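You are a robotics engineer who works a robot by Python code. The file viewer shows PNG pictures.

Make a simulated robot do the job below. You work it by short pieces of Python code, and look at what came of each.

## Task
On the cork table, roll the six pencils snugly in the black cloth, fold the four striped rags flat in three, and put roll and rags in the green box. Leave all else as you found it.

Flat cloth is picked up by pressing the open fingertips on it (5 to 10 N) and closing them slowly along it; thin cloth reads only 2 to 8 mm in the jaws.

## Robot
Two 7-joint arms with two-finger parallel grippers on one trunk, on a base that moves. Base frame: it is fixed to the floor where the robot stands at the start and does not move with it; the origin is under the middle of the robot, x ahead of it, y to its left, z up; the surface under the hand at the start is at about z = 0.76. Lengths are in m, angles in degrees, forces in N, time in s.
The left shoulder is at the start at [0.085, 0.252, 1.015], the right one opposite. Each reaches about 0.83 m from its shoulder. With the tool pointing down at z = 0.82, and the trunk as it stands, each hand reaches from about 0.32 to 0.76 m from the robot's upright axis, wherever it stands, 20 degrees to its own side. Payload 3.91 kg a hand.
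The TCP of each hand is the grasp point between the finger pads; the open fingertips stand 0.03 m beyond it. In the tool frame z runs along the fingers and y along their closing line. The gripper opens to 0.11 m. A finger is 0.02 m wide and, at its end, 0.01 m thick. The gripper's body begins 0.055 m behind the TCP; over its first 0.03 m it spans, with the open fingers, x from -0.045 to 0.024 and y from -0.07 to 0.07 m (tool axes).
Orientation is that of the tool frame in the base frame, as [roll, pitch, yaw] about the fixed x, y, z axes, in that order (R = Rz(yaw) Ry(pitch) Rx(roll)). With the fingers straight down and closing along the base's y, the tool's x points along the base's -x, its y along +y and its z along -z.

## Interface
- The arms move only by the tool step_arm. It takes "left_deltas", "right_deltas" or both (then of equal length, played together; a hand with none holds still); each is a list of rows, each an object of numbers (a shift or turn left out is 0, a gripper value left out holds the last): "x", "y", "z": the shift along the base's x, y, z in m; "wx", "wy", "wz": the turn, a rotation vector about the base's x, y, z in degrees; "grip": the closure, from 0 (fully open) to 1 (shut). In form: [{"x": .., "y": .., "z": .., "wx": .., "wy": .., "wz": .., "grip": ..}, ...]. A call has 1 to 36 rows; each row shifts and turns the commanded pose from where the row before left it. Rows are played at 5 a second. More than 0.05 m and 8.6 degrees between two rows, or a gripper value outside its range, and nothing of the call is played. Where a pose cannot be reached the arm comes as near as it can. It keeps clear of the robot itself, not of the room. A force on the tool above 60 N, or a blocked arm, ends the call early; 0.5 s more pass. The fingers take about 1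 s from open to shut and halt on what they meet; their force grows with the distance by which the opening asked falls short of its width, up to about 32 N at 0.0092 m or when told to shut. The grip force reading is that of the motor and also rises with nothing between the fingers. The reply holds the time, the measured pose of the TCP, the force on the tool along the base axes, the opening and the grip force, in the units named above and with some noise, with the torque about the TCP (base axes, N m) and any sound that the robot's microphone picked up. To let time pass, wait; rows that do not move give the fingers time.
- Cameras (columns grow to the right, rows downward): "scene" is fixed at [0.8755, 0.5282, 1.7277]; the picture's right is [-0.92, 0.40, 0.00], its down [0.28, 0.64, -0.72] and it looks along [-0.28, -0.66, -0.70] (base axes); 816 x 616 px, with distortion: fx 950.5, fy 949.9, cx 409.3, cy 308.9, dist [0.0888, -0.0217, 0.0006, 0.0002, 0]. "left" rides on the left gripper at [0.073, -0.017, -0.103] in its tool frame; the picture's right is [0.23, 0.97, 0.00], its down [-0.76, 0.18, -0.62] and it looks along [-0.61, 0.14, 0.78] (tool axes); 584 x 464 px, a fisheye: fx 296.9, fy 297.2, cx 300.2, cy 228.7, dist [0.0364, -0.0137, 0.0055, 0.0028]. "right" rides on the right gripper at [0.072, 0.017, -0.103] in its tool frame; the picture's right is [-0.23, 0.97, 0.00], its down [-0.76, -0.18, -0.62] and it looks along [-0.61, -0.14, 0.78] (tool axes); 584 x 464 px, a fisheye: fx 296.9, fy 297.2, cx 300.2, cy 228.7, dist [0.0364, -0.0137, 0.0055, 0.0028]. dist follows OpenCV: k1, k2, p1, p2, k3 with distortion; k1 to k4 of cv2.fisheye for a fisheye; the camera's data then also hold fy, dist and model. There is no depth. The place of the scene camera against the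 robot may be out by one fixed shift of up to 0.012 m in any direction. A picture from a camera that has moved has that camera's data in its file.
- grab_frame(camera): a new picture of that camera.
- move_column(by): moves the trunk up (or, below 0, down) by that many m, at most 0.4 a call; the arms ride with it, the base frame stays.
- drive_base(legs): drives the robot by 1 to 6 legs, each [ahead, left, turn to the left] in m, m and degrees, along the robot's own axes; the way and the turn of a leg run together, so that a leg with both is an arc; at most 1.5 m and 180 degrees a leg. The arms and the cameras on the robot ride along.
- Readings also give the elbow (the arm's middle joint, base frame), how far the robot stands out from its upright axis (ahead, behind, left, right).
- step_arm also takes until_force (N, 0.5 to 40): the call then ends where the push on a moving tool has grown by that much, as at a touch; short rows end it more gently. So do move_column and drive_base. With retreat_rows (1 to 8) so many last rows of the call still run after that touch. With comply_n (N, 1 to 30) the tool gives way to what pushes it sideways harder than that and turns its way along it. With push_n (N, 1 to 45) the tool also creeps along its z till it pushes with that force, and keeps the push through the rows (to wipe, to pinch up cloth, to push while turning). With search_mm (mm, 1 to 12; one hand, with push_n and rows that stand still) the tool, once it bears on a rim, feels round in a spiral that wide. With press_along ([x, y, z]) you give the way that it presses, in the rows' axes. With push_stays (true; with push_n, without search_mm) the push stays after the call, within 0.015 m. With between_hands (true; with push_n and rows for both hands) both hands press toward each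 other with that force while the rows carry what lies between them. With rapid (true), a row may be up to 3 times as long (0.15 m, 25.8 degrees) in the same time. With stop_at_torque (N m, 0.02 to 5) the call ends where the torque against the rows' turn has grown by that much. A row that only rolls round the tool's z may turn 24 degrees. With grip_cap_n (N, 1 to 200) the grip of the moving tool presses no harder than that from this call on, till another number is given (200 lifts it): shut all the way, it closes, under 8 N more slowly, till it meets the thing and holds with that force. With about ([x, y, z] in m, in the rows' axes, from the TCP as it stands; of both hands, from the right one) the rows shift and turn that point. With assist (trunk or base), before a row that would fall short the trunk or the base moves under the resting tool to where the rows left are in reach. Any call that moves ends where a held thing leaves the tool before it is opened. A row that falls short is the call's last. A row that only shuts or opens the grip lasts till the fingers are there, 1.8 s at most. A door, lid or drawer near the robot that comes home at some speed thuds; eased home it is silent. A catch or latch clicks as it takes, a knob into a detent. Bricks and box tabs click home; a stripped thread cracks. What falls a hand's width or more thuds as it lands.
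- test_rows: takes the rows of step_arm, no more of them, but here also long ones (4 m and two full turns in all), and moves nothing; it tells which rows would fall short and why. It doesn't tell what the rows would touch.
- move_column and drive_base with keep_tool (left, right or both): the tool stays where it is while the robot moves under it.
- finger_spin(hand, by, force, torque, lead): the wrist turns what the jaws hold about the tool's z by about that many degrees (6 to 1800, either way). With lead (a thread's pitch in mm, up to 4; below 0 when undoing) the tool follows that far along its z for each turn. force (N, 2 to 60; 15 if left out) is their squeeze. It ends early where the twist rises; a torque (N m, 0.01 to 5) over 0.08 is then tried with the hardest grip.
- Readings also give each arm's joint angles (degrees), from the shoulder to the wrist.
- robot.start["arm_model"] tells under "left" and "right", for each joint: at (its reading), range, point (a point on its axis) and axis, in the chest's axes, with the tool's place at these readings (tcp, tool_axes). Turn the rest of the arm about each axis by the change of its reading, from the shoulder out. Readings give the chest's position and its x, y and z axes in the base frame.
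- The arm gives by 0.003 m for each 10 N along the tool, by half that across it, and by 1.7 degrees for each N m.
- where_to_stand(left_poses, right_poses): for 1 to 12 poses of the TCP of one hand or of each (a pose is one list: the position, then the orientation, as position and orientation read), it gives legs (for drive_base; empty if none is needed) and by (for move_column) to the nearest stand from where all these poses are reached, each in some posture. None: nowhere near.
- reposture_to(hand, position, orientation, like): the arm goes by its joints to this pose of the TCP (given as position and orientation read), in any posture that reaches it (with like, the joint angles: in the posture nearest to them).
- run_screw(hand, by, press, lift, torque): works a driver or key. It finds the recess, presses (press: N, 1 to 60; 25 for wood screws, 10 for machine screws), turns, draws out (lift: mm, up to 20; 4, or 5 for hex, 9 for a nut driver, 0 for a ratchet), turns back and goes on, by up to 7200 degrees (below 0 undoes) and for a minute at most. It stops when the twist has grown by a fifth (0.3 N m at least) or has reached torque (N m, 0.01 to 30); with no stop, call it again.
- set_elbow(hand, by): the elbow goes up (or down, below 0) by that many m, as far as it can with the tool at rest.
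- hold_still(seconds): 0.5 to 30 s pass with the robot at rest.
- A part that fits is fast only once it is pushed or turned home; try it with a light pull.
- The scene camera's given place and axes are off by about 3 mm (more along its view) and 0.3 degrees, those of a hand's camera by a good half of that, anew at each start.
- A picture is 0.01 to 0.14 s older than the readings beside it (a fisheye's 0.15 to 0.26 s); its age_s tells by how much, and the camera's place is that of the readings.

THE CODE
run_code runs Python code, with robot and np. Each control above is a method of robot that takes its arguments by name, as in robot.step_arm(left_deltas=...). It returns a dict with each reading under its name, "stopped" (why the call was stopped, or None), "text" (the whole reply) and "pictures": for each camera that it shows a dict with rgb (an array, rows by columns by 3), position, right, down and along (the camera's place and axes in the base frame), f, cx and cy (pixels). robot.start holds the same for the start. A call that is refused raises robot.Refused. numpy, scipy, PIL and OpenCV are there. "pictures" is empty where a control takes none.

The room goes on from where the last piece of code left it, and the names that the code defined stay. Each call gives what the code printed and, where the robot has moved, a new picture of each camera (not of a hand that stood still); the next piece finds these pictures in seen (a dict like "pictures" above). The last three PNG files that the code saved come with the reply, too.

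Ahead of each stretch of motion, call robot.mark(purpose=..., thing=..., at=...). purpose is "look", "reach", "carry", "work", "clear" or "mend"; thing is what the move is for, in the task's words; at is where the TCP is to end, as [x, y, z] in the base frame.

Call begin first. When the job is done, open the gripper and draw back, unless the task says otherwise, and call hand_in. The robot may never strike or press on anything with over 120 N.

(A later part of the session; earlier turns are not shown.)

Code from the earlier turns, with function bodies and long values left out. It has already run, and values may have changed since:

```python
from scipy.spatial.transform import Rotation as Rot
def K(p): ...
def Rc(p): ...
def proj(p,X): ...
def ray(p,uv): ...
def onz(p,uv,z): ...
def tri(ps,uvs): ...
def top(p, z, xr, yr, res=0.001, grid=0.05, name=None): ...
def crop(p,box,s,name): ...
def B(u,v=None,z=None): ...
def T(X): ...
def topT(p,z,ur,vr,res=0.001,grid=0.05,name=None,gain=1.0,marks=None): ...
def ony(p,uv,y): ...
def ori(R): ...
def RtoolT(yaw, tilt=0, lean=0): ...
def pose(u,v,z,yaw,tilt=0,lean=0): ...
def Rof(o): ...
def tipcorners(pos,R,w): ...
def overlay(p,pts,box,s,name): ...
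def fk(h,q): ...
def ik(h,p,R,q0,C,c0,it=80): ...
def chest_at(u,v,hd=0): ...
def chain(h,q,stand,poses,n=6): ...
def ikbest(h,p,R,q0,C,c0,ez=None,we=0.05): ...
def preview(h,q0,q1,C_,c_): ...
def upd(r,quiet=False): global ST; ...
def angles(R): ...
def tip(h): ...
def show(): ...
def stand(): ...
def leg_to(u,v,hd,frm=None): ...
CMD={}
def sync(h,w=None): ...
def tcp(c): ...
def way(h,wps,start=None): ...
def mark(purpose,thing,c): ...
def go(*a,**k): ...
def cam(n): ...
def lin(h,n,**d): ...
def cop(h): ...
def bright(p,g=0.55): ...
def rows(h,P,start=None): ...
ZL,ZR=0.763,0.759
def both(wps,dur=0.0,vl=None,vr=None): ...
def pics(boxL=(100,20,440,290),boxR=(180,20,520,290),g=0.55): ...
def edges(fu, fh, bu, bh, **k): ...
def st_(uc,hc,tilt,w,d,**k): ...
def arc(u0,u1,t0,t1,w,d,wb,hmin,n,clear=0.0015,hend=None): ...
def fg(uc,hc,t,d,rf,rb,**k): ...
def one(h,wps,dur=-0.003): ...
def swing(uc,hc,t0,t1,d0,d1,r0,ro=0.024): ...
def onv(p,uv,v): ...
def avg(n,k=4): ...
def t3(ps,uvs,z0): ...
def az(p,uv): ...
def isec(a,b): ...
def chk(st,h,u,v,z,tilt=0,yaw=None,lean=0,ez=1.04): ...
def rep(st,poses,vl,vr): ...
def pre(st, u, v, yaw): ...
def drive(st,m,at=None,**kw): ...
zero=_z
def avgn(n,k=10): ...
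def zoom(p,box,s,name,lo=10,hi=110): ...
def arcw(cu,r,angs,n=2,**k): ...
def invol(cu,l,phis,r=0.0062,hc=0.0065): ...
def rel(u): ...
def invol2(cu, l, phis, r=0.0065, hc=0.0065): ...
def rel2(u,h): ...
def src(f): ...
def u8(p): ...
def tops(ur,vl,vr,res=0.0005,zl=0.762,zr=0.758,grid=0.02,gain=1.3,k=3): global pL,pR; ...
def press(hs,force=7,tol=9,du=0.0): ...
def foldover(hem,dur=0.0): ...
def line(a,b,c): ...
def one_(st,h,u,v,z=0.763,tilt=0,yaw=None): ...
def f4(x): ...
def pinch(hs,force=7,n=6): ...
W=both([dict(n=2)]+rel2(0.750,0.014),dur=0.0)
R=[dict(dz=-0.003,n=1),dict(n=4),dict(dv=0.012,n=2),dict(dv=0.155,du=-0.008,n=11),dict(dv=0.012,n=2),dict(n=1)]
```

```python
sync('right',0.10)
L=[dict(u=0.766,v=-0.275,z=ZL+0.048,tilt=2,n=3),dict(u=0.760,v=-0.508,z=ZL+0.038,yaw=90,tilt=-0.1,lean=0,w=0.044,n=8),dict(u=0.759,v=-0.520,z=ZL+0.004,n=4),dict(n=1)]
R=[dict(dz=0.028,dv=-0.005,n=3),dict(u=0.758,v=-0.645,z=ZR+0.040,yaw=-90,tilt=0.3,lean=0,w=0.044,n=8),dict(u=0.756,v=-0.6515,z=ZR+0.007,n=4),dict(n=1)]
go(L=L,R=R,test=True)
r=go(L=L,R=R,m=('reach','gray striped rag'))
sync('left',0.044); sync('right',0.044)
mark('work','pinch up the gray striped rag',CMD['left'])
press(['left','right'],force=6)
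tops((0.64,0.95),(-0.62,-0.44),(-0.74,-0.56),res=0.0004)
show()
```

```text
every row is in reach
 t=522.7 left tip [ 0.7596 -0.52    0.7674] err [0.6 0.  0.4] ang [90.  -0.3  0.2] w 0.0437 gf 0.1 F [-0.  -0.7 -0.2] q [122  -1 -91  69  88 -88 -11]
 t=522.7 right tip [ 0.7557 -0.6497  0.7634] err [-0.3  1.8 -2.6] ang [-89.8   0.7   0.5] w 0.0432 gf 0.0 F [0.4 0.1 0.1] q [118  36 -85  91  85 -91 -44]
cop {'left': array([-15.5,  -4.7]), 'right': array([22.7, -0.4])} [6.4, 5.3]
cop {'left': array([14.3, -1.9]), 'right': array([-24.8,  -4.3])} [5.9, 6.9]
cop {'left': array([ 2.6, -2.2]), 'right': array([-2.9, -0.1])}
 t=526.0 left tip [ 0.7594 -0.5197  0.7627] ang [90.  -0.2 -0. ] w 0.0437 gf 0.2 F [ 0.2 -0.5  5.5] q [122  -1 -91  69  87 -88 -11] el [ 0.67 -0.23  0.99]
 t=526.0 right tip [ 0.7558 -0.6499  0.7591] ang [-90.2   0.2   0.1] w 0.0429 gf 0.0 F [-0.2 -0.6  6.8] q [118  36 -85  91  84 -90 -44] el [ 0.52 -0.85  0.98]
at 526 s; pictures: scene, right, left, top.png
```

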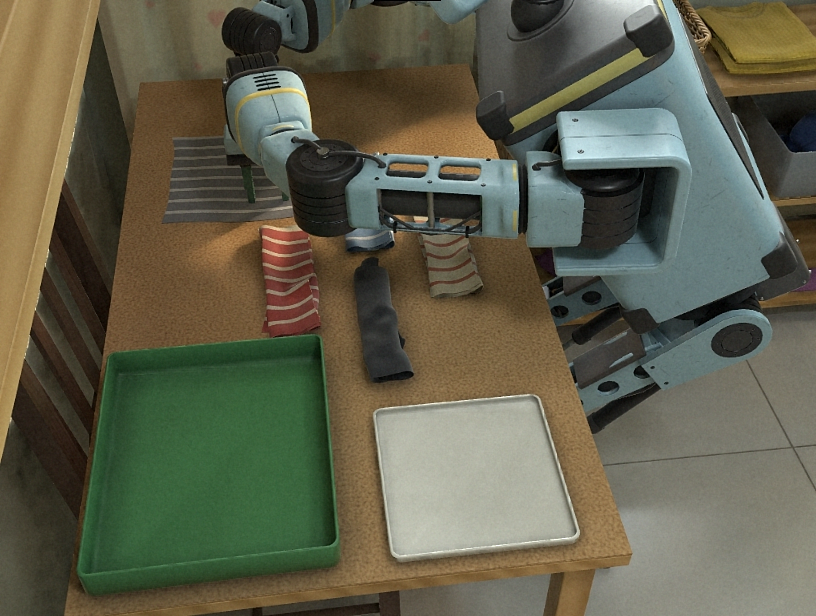

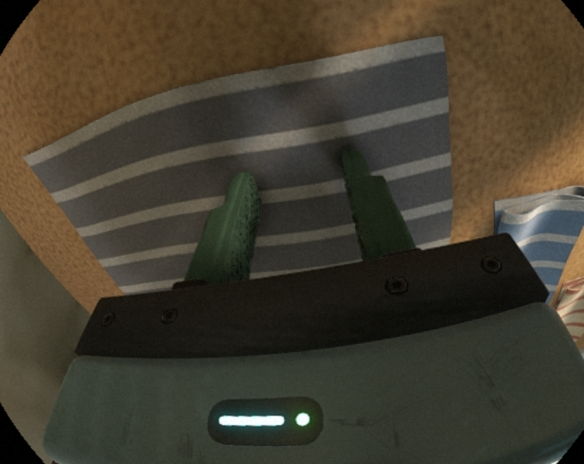

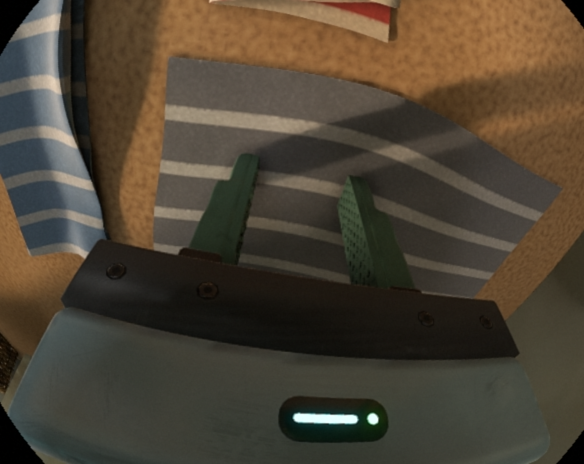

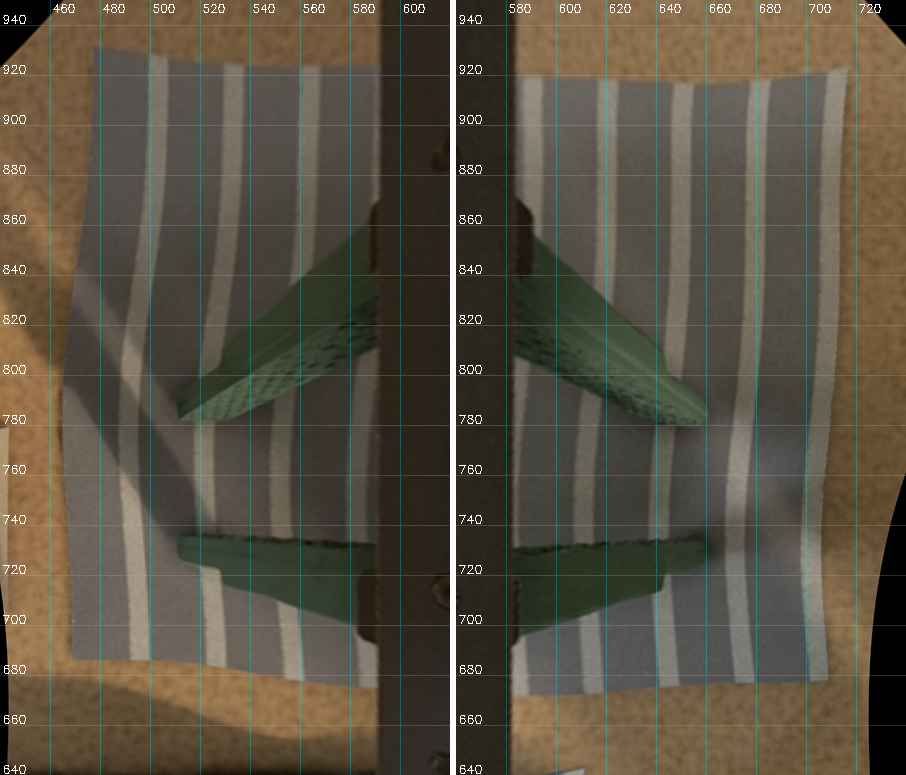

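```python
mark('work','pinch up the gray striped rag',CMD['left'])
pinch(['left','right'],force=5.5)
tops((0.64,0.95),(-0.62,-0.44),(-0.74,-0.56),res=0.0004)
```

```text
t=534.0 left tip [ 0.7588 -0.5206  0.763 ] err [0. 0. 0.] ang [89.9 -0.4 -0.2] w 0.0026 gf 3.6 F [ 0.1 -0.3  5. ] q [122   0 -91  69  87 -88 -11]
 t=534.0 right tip [ 0.7551 -0.6495  0.7592] err [0. 0. 0.] ang [-89.9   0.6   0.1] w 0.0039 gf 3.7 F [-2.4 -0.2  5.2] q [118  36 -85  91  84 -91 -44]
at 534 s; pictures: scene, right, left, top.png
```

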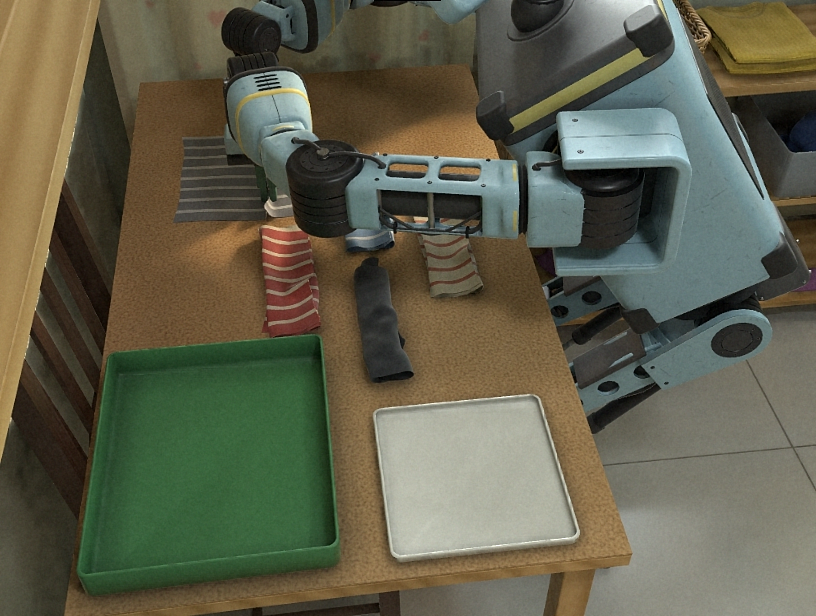

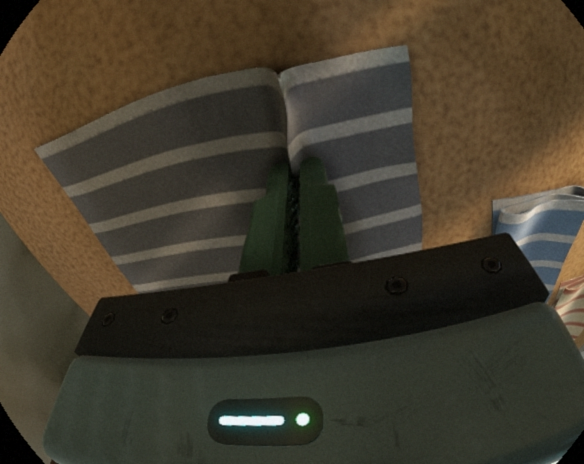

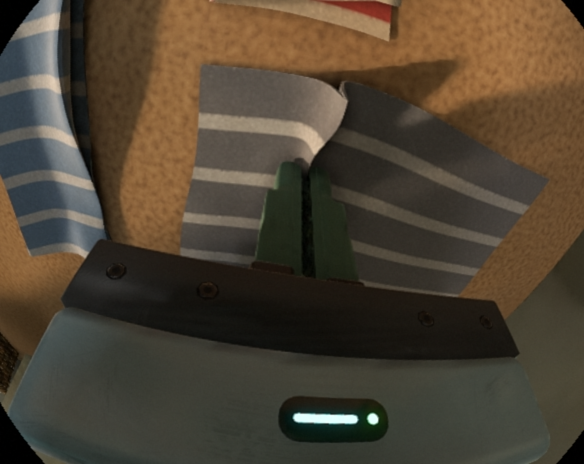

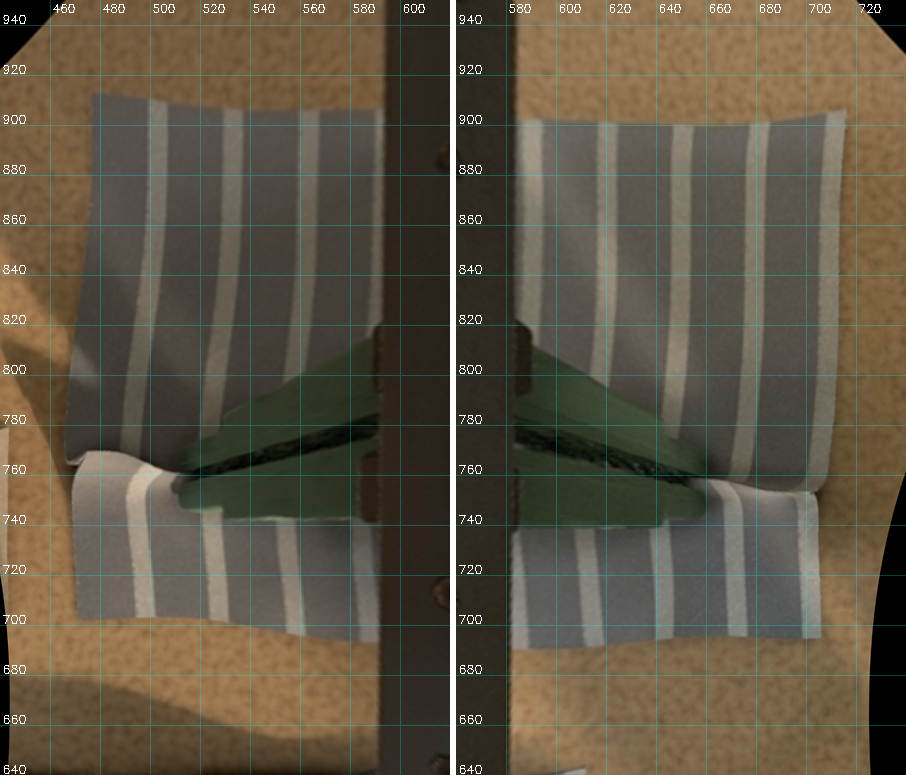

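```python
st=stand()
for u in (0.67,0.685,0.70,0.72):
    print(u,one_(st,'right',u,-0.65,0.83),one_(st,'left',u,-0.52,0.83))
for u in (0.76,0.775,0.79,0.805):
    print(u,[ (one_(st,'right',u,-0.65,0.775,t),one_(st,'left',u,-0.52,0.777,t)) for t in (19,12)])
```

```text
0.67 (27.0, 113, 0.48, -0.89) (24.0, 88, 0.67, -0.21)
0.685 (27.0, 109, 0.49, -0.89) (24.0, 85, 0.67, -0.21)
0.7 (27.0, 106, 0.49, -0.88) (24.0, 82, 0.67, -0.21)
0.72 (28.0, 101, 0.5, -0.87) (23.0, 78, 0.67, -0.22)
0.76 [((23.0, 68, 0.56, -0.79), (14.0, 42, 0.65, -0.27)), ((27.0, 77, 0.55, -0.81), (18.0, 54, 0.66, -0.25))]
0.775 [((22.0, 62, 0.57, -0.77), (11.0, 34, 0.65, -0.29)), ((27.0, 72, 0.56, -0.8), (16.0, 48, 0.66, -0.26))]
0.79 [((21.0, 55, 0.58, -0.76), (4.0, 19, 0.63, -0.32)), ((26.0, 66, 0.57, -0.79), (13.0, 41, 0.65, -0.27))]
0.805 [((20.0, 48, 0.59, -0.74), (-9, 11, 0.62, -0.33)), ((25.0, 60, 0.57, -0.77), (10.0, 31, 0.64, -0.29))]
at 534 s; pictures: none, as the robot has not moved
```

```python
sync('left',0.0); sync('right',0.0)
L=[dict(du=0.001,dz=0.004,n=2),dict(du=0.001,dz=0.03,n=3),dict(u=0.750,z=ZL+0.068,n=3),dict(u=0.724,z=ZL+0.077,n=3),dict(u=0.700,z=ZL+0.076,tilt=-0.1,yaw=90,lean=0,n=4),dict(n=1)]
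R=[dict(du=0.001,dz=0.004,n=2),dict(du=0.001,dz=0.03,n=3),dict(u=0.747,z=ZR+0.068,n=3),dict(u=0.721,z=ZR+0.077,n=3),dict(u=0.697,z=ZR+0.076,tilt=0.4,yaw=-90,lean=0,n=4),dict(n=1)]
go(L=L,R=R,test=True)
r=go(L=L,R=R,m=('work','fold the gray striped rag in three'))
show()
tops((0.62,0.86),(-0.62,-0.44),(-0.74,-0.56),res=0.0004)
```

```text
every row is in reach
 t=537.7 left tip [ 0.7007 -0.52    0.8354] err [ 0.7  0.6 -3.6] ang [90.1  0.   0.1] w 0.0026 gf 4.3 F [-0.  -1.5 -0.3] q [127   1 -86  82  92 -94   0]
 t=537.7 right tip [ 0.6976 -0.6499  0.8318] err [ 0.6 -0.4 -3.2] ang [-90.    0.1   0.2] w 0.0021 gf 32.2 F [ 0.6  0.4 -0.1] q [123  43 -81 106  91 -98 -36]
 t=537.7 left tip [ 0.7007 -0.52    0.8354] ang [90.1  0.   0.1] w 0.0026 gf 4.3 F [-0.  -1.5 -0.3] q [127   1 -86  82  92 -94   0] el [ 0.67 -0.21  1.03]
 t=537.7 right tip [ 0.6976 -0.6499  0.8318] ang [-90.    0.1   0.2] w 0.0021 gf 32.2 F [ 0.6  0.4 -0.1] q [123  43 -81 106  91 -98 -36] el [ 0.5  -0.88  1.01]
at 538 s; pictures: scene, right, left, top.png
```

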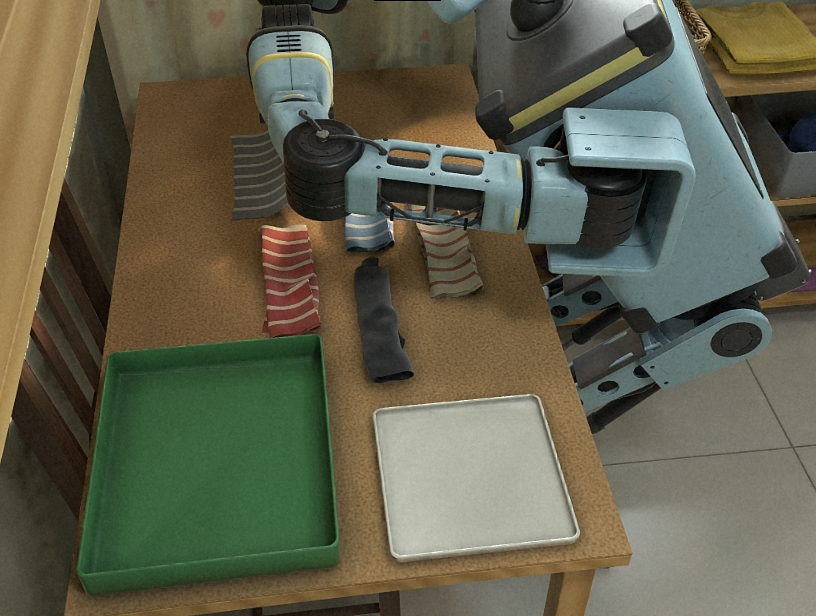

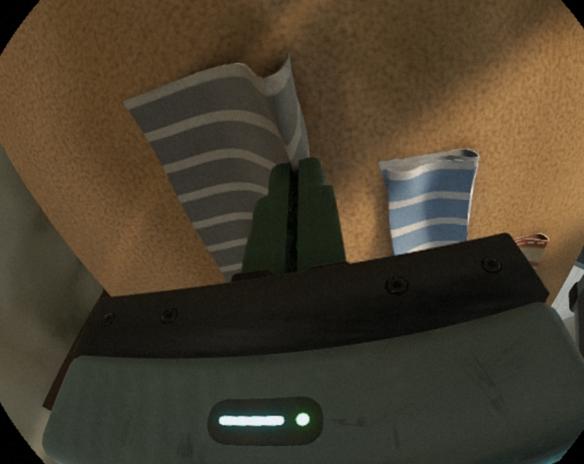

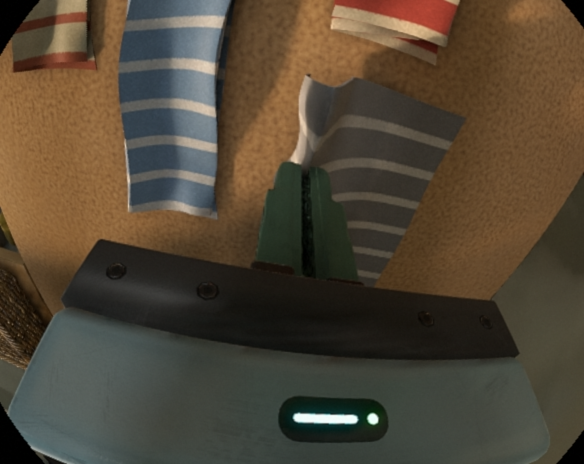

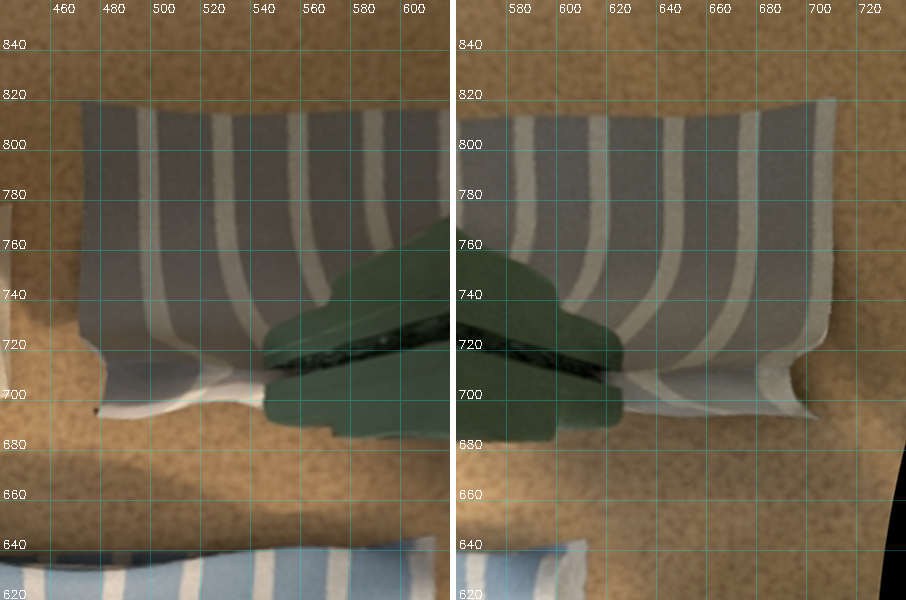

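```python
sync('left',0.0); sync('right',0.0)
e=0.796
W=both([dict(u=0.728,h=0.067,n=3),dict(u=e-0.038,h=0.058,tilt=5,n=3),dict(u=e-0.015,h=0.041,tilt=10,n=3),dict(u=e-0.003,h=0.024,tilt=13,n=2),dict(u=e,h=0.014,tilt=14,n=2),dict(n=1)],dur=-0.001)
go(**W,test=True)
r=go(**W,m=('work','fold the gray striped rag in three'))
tops((0.69,0.87),(-0.62,-0.44),(-0.74,-0.56),res=0.0004,zl=0.766,zr=0.762)
```

```text
every row is in reach
 t=540.9 left tip [ 0.7959 -0.5201  0.7771] err [-0.1 -0.1  0.1] ang [90.2 13.3  0.4] w 0.0026 gf 3.4 F [-0.2 -0.4 -0.1] q [121 -12 -85  34  94 -98 -34]
 t=540.9 right tip [ 0.7945 -0.6492  0.773 ] err [-0.5  0.7 -0. ] ang [-90.1  13.9   0.4] w 0.0021 gf 31.7 F [0.1 0.2 0.2] q [ 119   22  -84   61   91 -103  -59]
at 541 s; pictures: scene, right, left, top.png
```

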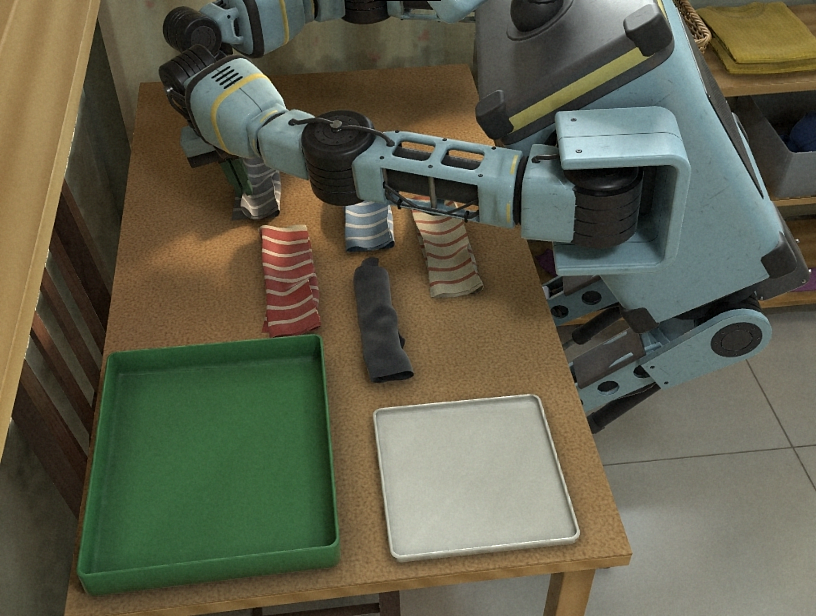

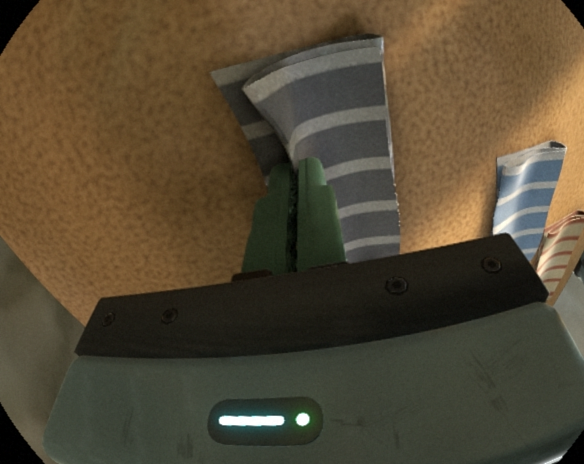

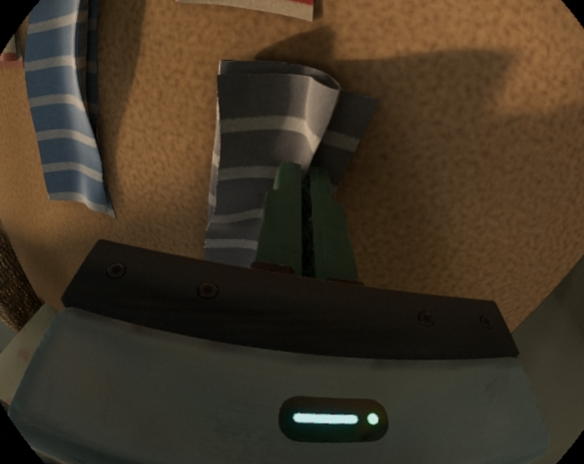

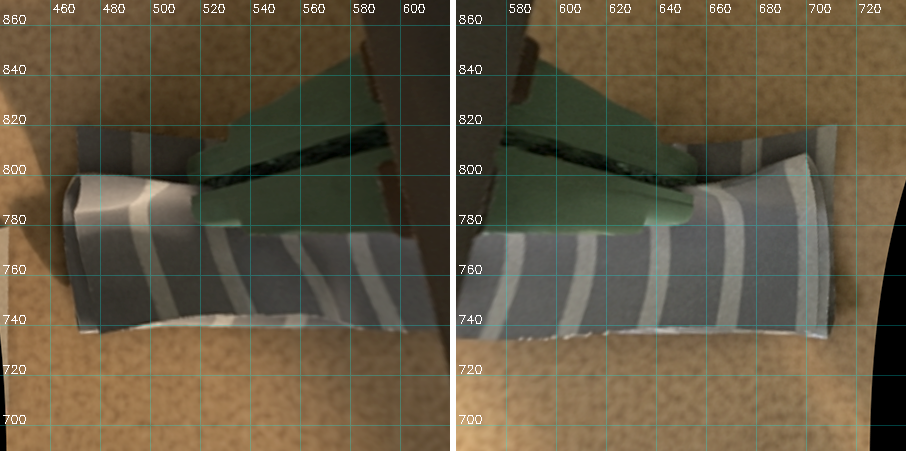

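```python
u=0.796;h=0.014
W=both([edges(u-0.006,h+0.005,u+0.006,h+0.0025,n=2),edges(u-0.010,h+0.007,u+0.022,h+0.003,n=3),edges(u-0.012,0.026,u+0.048,0.023,n=4),dict(n=2)],dur=-0.001)
go(**W,test=True)
r=go(**W,m=('clear','gray striped rag'))
tops((0.69,0.87),(-0.62,-0.44),(-0.74,-0.56),res=0.0004,zl=0.766,zr=0.762)
pS=u8(avgn('scene',6)); crop(pS,(200,130,500,400),4,'c.png')
```

```text
every row is in reach
 t=543.2 left tip [ 0.814  -0.5202  0.7874] err [-0.  -0.2 -0.1] ang [90.2  2.4  0.5] w 0.0603 gf 0.1 F [-0.4 -0.6 -0.1] q [124  -7 -88  47  90 -92 -27]
 t=543.2 right tip [ 0.8129 -0.6502  0.7836] err [-0.1 -0.3  0.1] ang [-90.1   3.    0.4] w 0.0601 gf 0.2 F [ 0.3 -0.1 -0.1] q [121  26 -85  70  87 -94 -55]
at 543 s; pictures: scene, right, left, top.png, c.png
```

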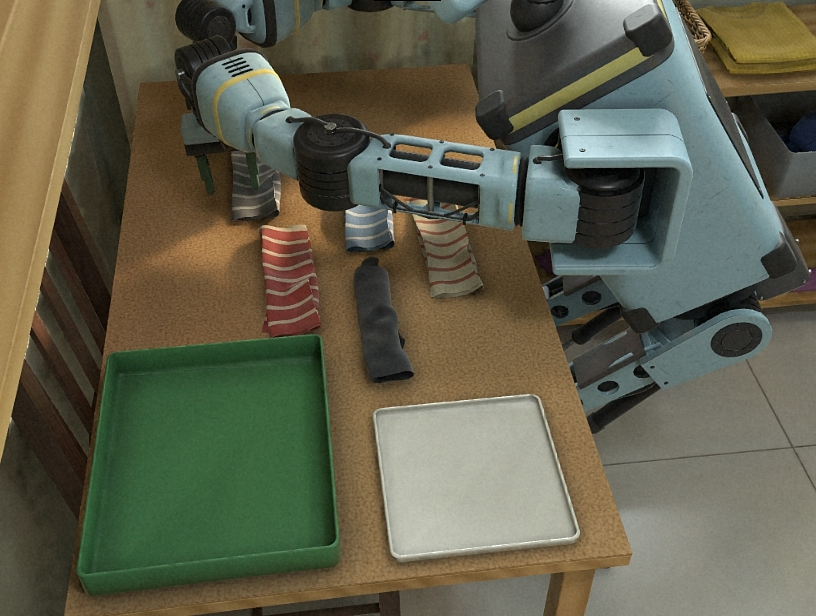

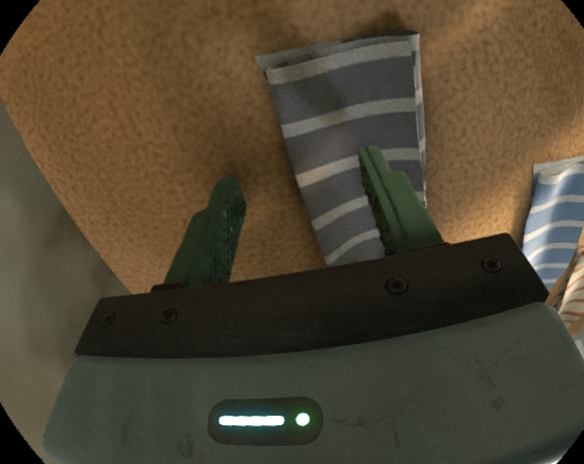

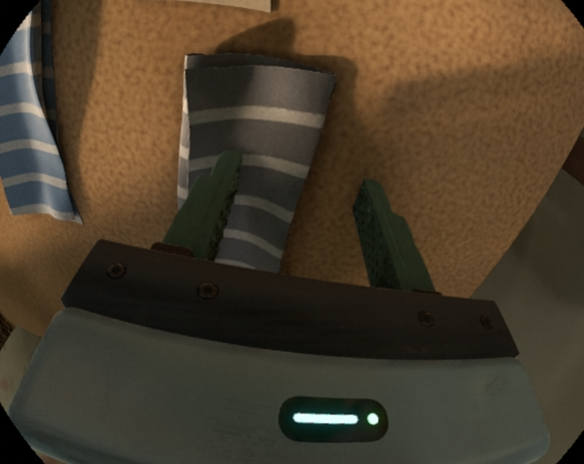

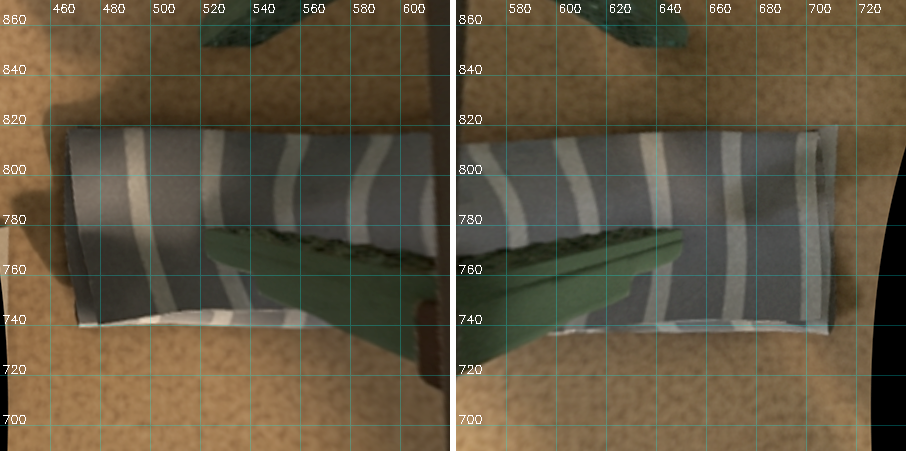

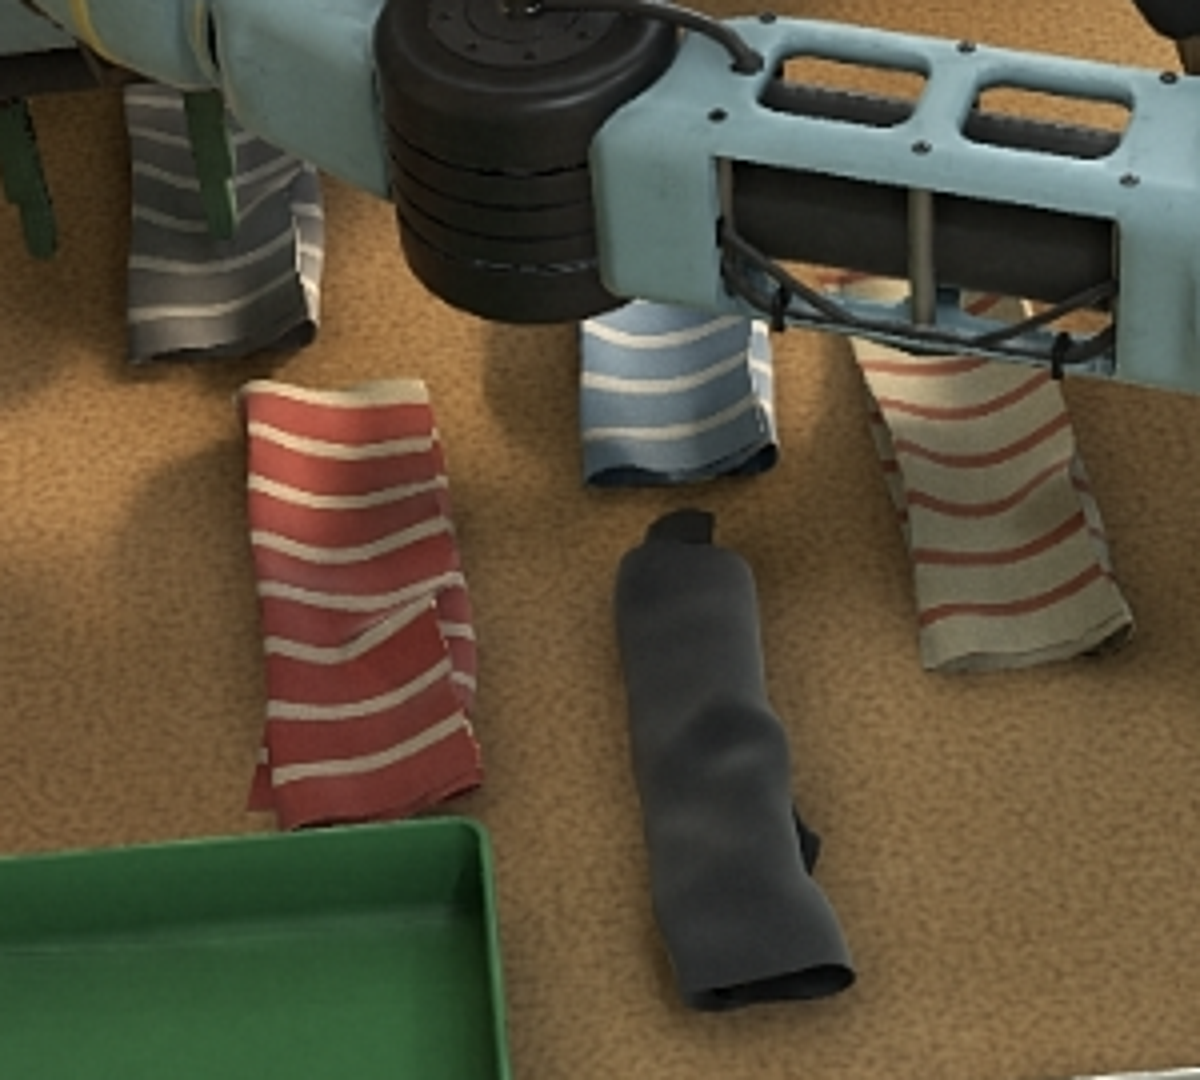

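```python
pS=u8(avgn('scene',10))
crop(bright(pS,0.6),(60,320,360,616),4,'c.png')
crop(bright(pS,0.55),(0,100,200,616),3,'c2.png')
topT(pS,0.805,(0.66,1.06),(-0.22,0.22),0.0005,grid=0.05,name='ts.png',gain=1.5);
```

```text
at 543 s; pictures: c.png, c2.png, ts.png
```

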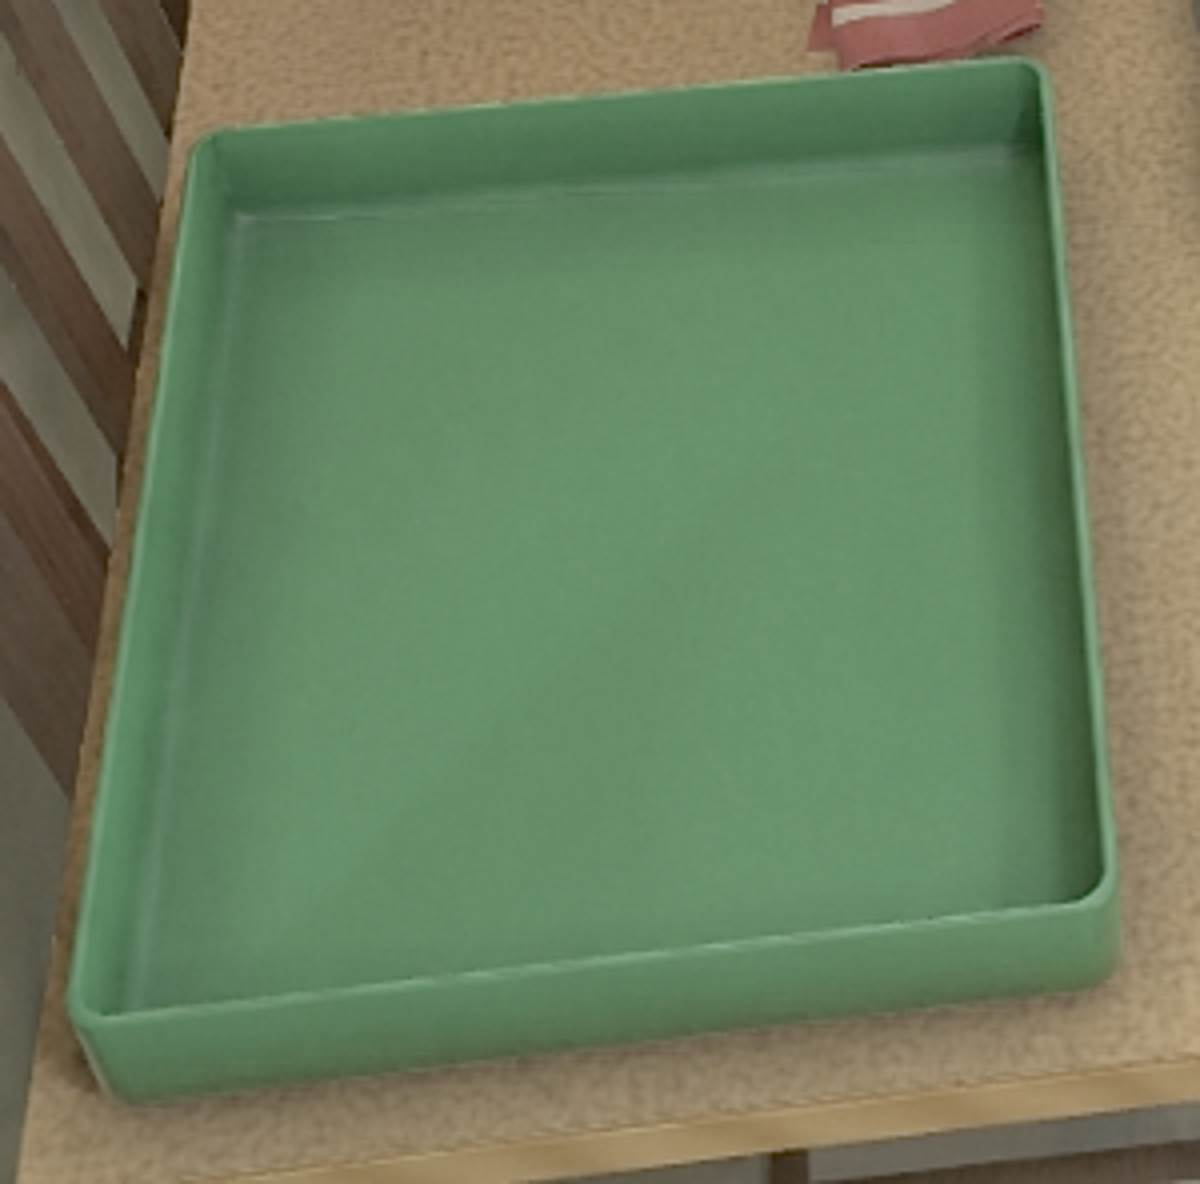

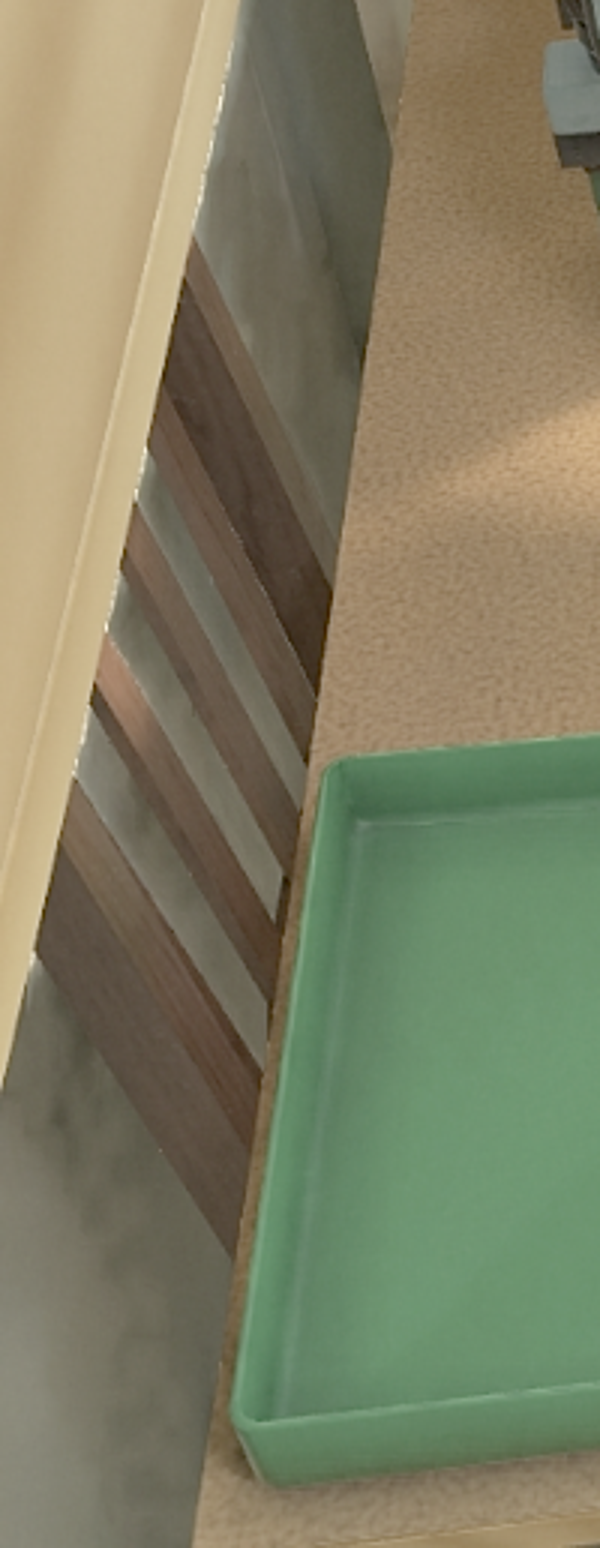

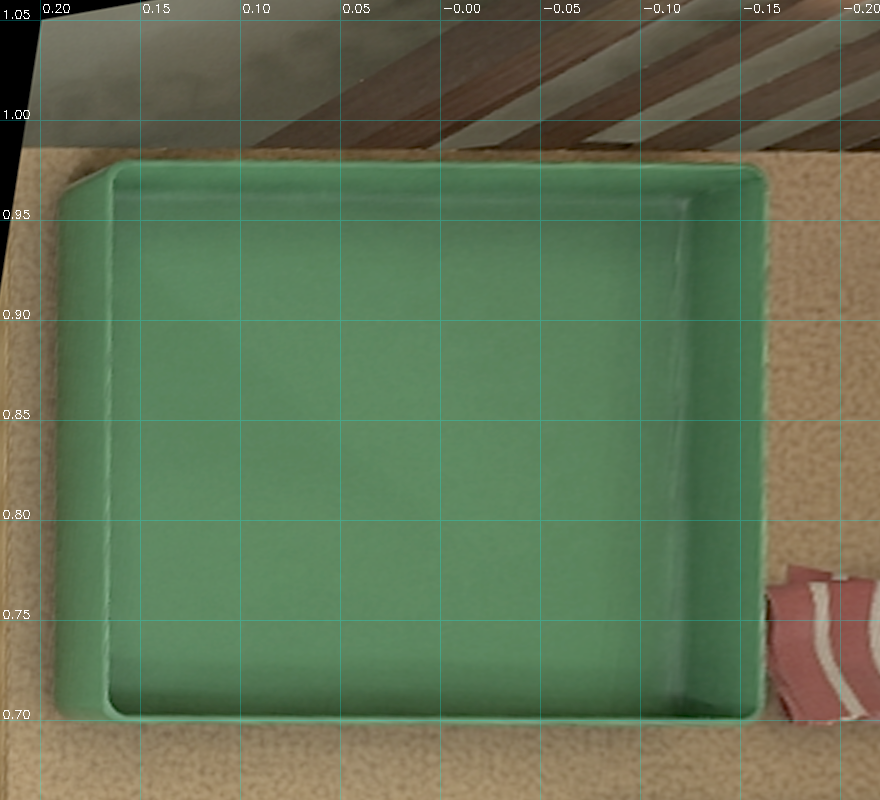

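```python
pickR=[(0.614,0.766,0),(0.596,0.87,5)]
putR=[(0.86,0.87,10),(0.868,0.795,15),(0.90,0.778,10),(0.922,0.772,2)]
putRag=[(0.885,0.83,-10),(0.83,0.775,0),(0.795,0.83,0),(0.742,0.78,10)]
for st in [(0.19,-0.20,0),(0.20,-0.22,0),(0.21,-0.24,3)]: print(st,f4(rep(st,pickR,-0.141,-0.261)))
for st in [(0.25,-0.11,8),(0.27,-0.10,8),(0.27,-0.09,5),(0.28,-0.11,10),(0.27,-0.08,0)]: print(st,f4(rep(st,putR,0.062,-0.058)),f4(rep(st,putRag,0.067,-0.063)))
# table leg and chair
for nm,px,zs in (('leg top L',(552,578),(0.72,0.70)),('leg top R',(596,570),(0.72,0.70)),('corner top',(632,553),(0.76,)),('chair seat corner',(398,598),(0.45,0.3,0.2))):
    print(nm,[T(onz(pS,[px],z)[0]).round(3) for z in zs])
crop(bright(pS,0.6),(220,520,680,616),3,'c.png')
```

```text
(0.19, -0.2, 0) (25.3, 90.0, 0.58, -0.57)
(0.2, -0.22, 0) (24.1, 90.0, 0.6, -0.57)
(0.21, -0.24, 3) (23.2, 90.0, 0.62, -0.57)
(0.25, -0.11, 8) (-2.6, 12.0, 0.69, -0.29) (28.5, 71.0, 0.7, -0.36)
(0.27, -0.1, 8) (19.8, 36.0, 0.71, -0.31) (28.6, 77.0, 0.72, -0.36)
(0.27, -0.09, 5) (19.1, 37.0, 0.7, -0.3) (28.5, 75.0, 0.71, -0.36)
(0.28, -0.11, 10) (19.9, 38.0, 0.73, -0.32) (28.6, 78.0, 0.74, -0.37)
(0.27, -0.08, 0) (-1.8, 13.0, 0.68, -0.27) (27.2, 69.0, 0.69, -0.35)
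leg top L [array([0.456, 0.19 , 0.72 ]), array([0.451, 0.179, 0.7  ])]
leg top R [array([0.402, 0.187, 0.72 ]), array([0.396, 0.176, 0.7  ])]
corner top [array([0.367, 0.193, 0.76 ])]
chair seat corner [array([0.621, 0.044, 0.45 ]), array([ 0.612, -0.039,  0.3  ]), array([ 0.606, -0.094,  0.2  ])]
at 543 s; pictures: c.png
```

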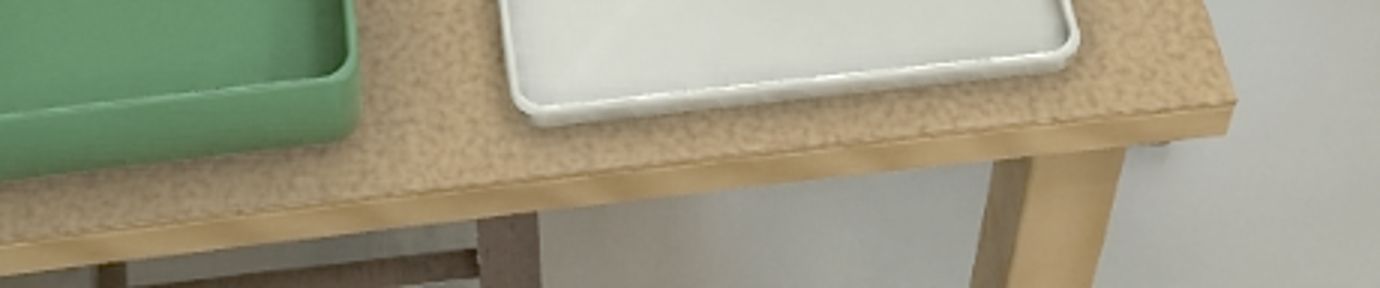

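```python
def rob_ray(px,st):
    o=T(pS['position']); d=T(ray(pS,[px]))[0]; Rz=Rot.from_euler('z',-st[2],degrees=True).as_matrix()
    return Rz@(o-np.array([st[0],st[1],0])),Rz@d
def rtri(pairs):
    A=np.zeros((3,3));b=np.zeros(3);Ls=[]
    for px,st in pairs:
        o,d=rob_ray(px,st); d=d/np.linalg.norm(d); M=np.eye(3)-np.outer(d,d);A+=M;b+=M@o;Ls.append((M,o))
    X=np.linalg.solve(A,b); return X.round(3),[round(float(np.linalg.norm(M@(X-o))),4) for M,o in Ls]
sB=(0.0643,-0.3102,-19.8); sC=stand(); sA=(0.063,-0.152,0.4)
crop(bright(pS,0.7),(460,60,700,360),4,'c.png')
print('bottom bumper upper front',rtri([((720,330),sB),((623,310),sC)]))
print('bottom bumper low',rtri([((739,356),sB),((640,333),sC)]))
print('top bumper',rtri([((590,117),sB),((477,117),sC),((668,238),sA)]))
```

```text
bottom bumper upper front (array([0.014, 0.203, 0.778]), [0.0018, 0.0018])
bottom bumper low (array([-0.038,  0.141,  0.669]), [0.0008, 0.0008])
top bumper (array([0.233, 0.107, 1.031]), [0.0009, 0.0045, 0.0044])
at 543 s; pictures: c.png
```

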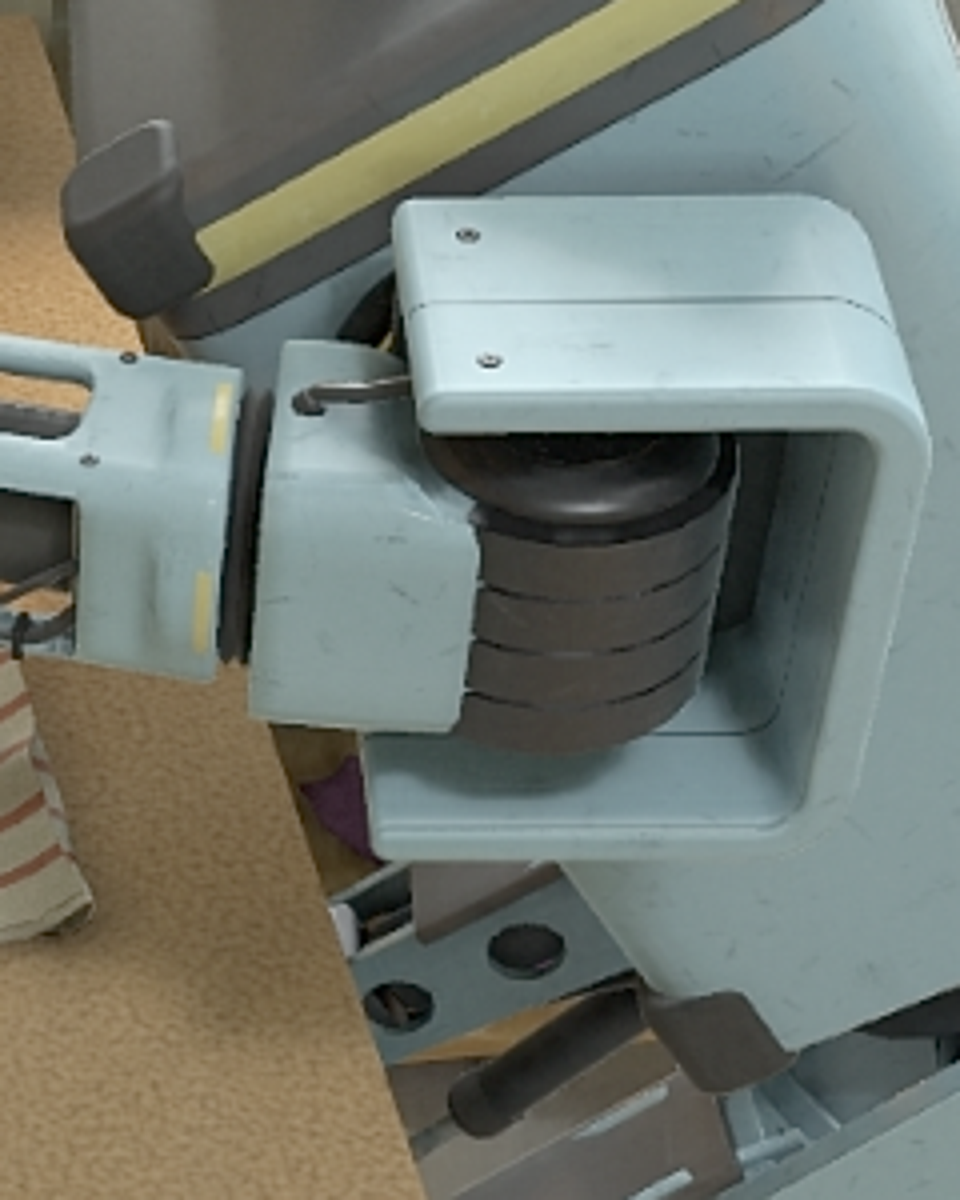

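```python
stR=(0.20,-0.21,0); stD=(0.27,-0.105,8.5)
a=pre(stR,0.613,-0.141,90); b=pre(stR,0.612,-0.261,-90); print(a,b,leg_to(*stR))
L=[dict(dz=0.03,du=-0.005,n=2),dict(**a,z=ZL+0.075,tilt=-0.1,lean=0,w=0.074,n=9)]
R=[dict(dz=0.03,du=-0.005,n=2),dict(**b,z=ZR+0.075,tilt=0.4,lean=0,w=0.074,n=9)]
go(L=L,R=R,test=True)
r=go(L=L,R=R,m=('clear','gray striped rag'))
r=drive(stR,('reach','roll of pencils'),at=(0.613,-0.141,0.868))
show()
tops((0.54,0.68),(-0.24,-0.07),(-0.35,-0.18),res=0.00025,zl=0.772,zr=0.768,gain=1.8)
```

```text
{'u': np.float64(0.6430942702584901), 'v': np.float64(-0.3696565360927391), 'yaw': 81.1} {'u': np.float64(0.6235410640367846), 'v': np.float64(-0.4880570095987663), 'yaw': -98.9} [-0.03707476943617081, 0.1617061812373075, 8.899999999999999]
every row is in reach
 t=545.9 left tip [ 0.6428 -0.3697  0.8381] err [-0.2  0.   0.1] ang [81.4 -0.3  0.3] w 0.0744 gf 0.1 F [-0.4 -0.9  0. ] q [128  27 -85 119  95 -95   3]
 t=545.9 right tip [ 0.6231 -0.4877  0.8331] err [-0.4  0.4 -0.9] ang [-99.2   0.6  -0. ] w 0.0741 gf 0.1 F [ 0.  -0.1 -0.4] q [124  23 -82 116  93 -97   4]
stopped None stand [ 0.198 -0.211 -0.2  ]
 t=548.2 left tip [ 0.6127 -0.1421  0.8375] ang [90.2  0.   0.2] w 0.0744 gf 0.1 F [-0.  -0.7  0. ] q [128  27 -85 119  95 -95   2] el [0.59 0.16 1.03]
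 t=548.2 right tip [ 0.6113 -0.2622  0.8338] ang [-90.3   0.8  -0.1] w 0.0741 gf 0.1 F [ 0.3 -0.1 -0.1] q [124  23 -82 116  94 -97   3] el [ 0.6  -0.57  1.01]
at 548 s; pictures: scene, right, left, top.png
```

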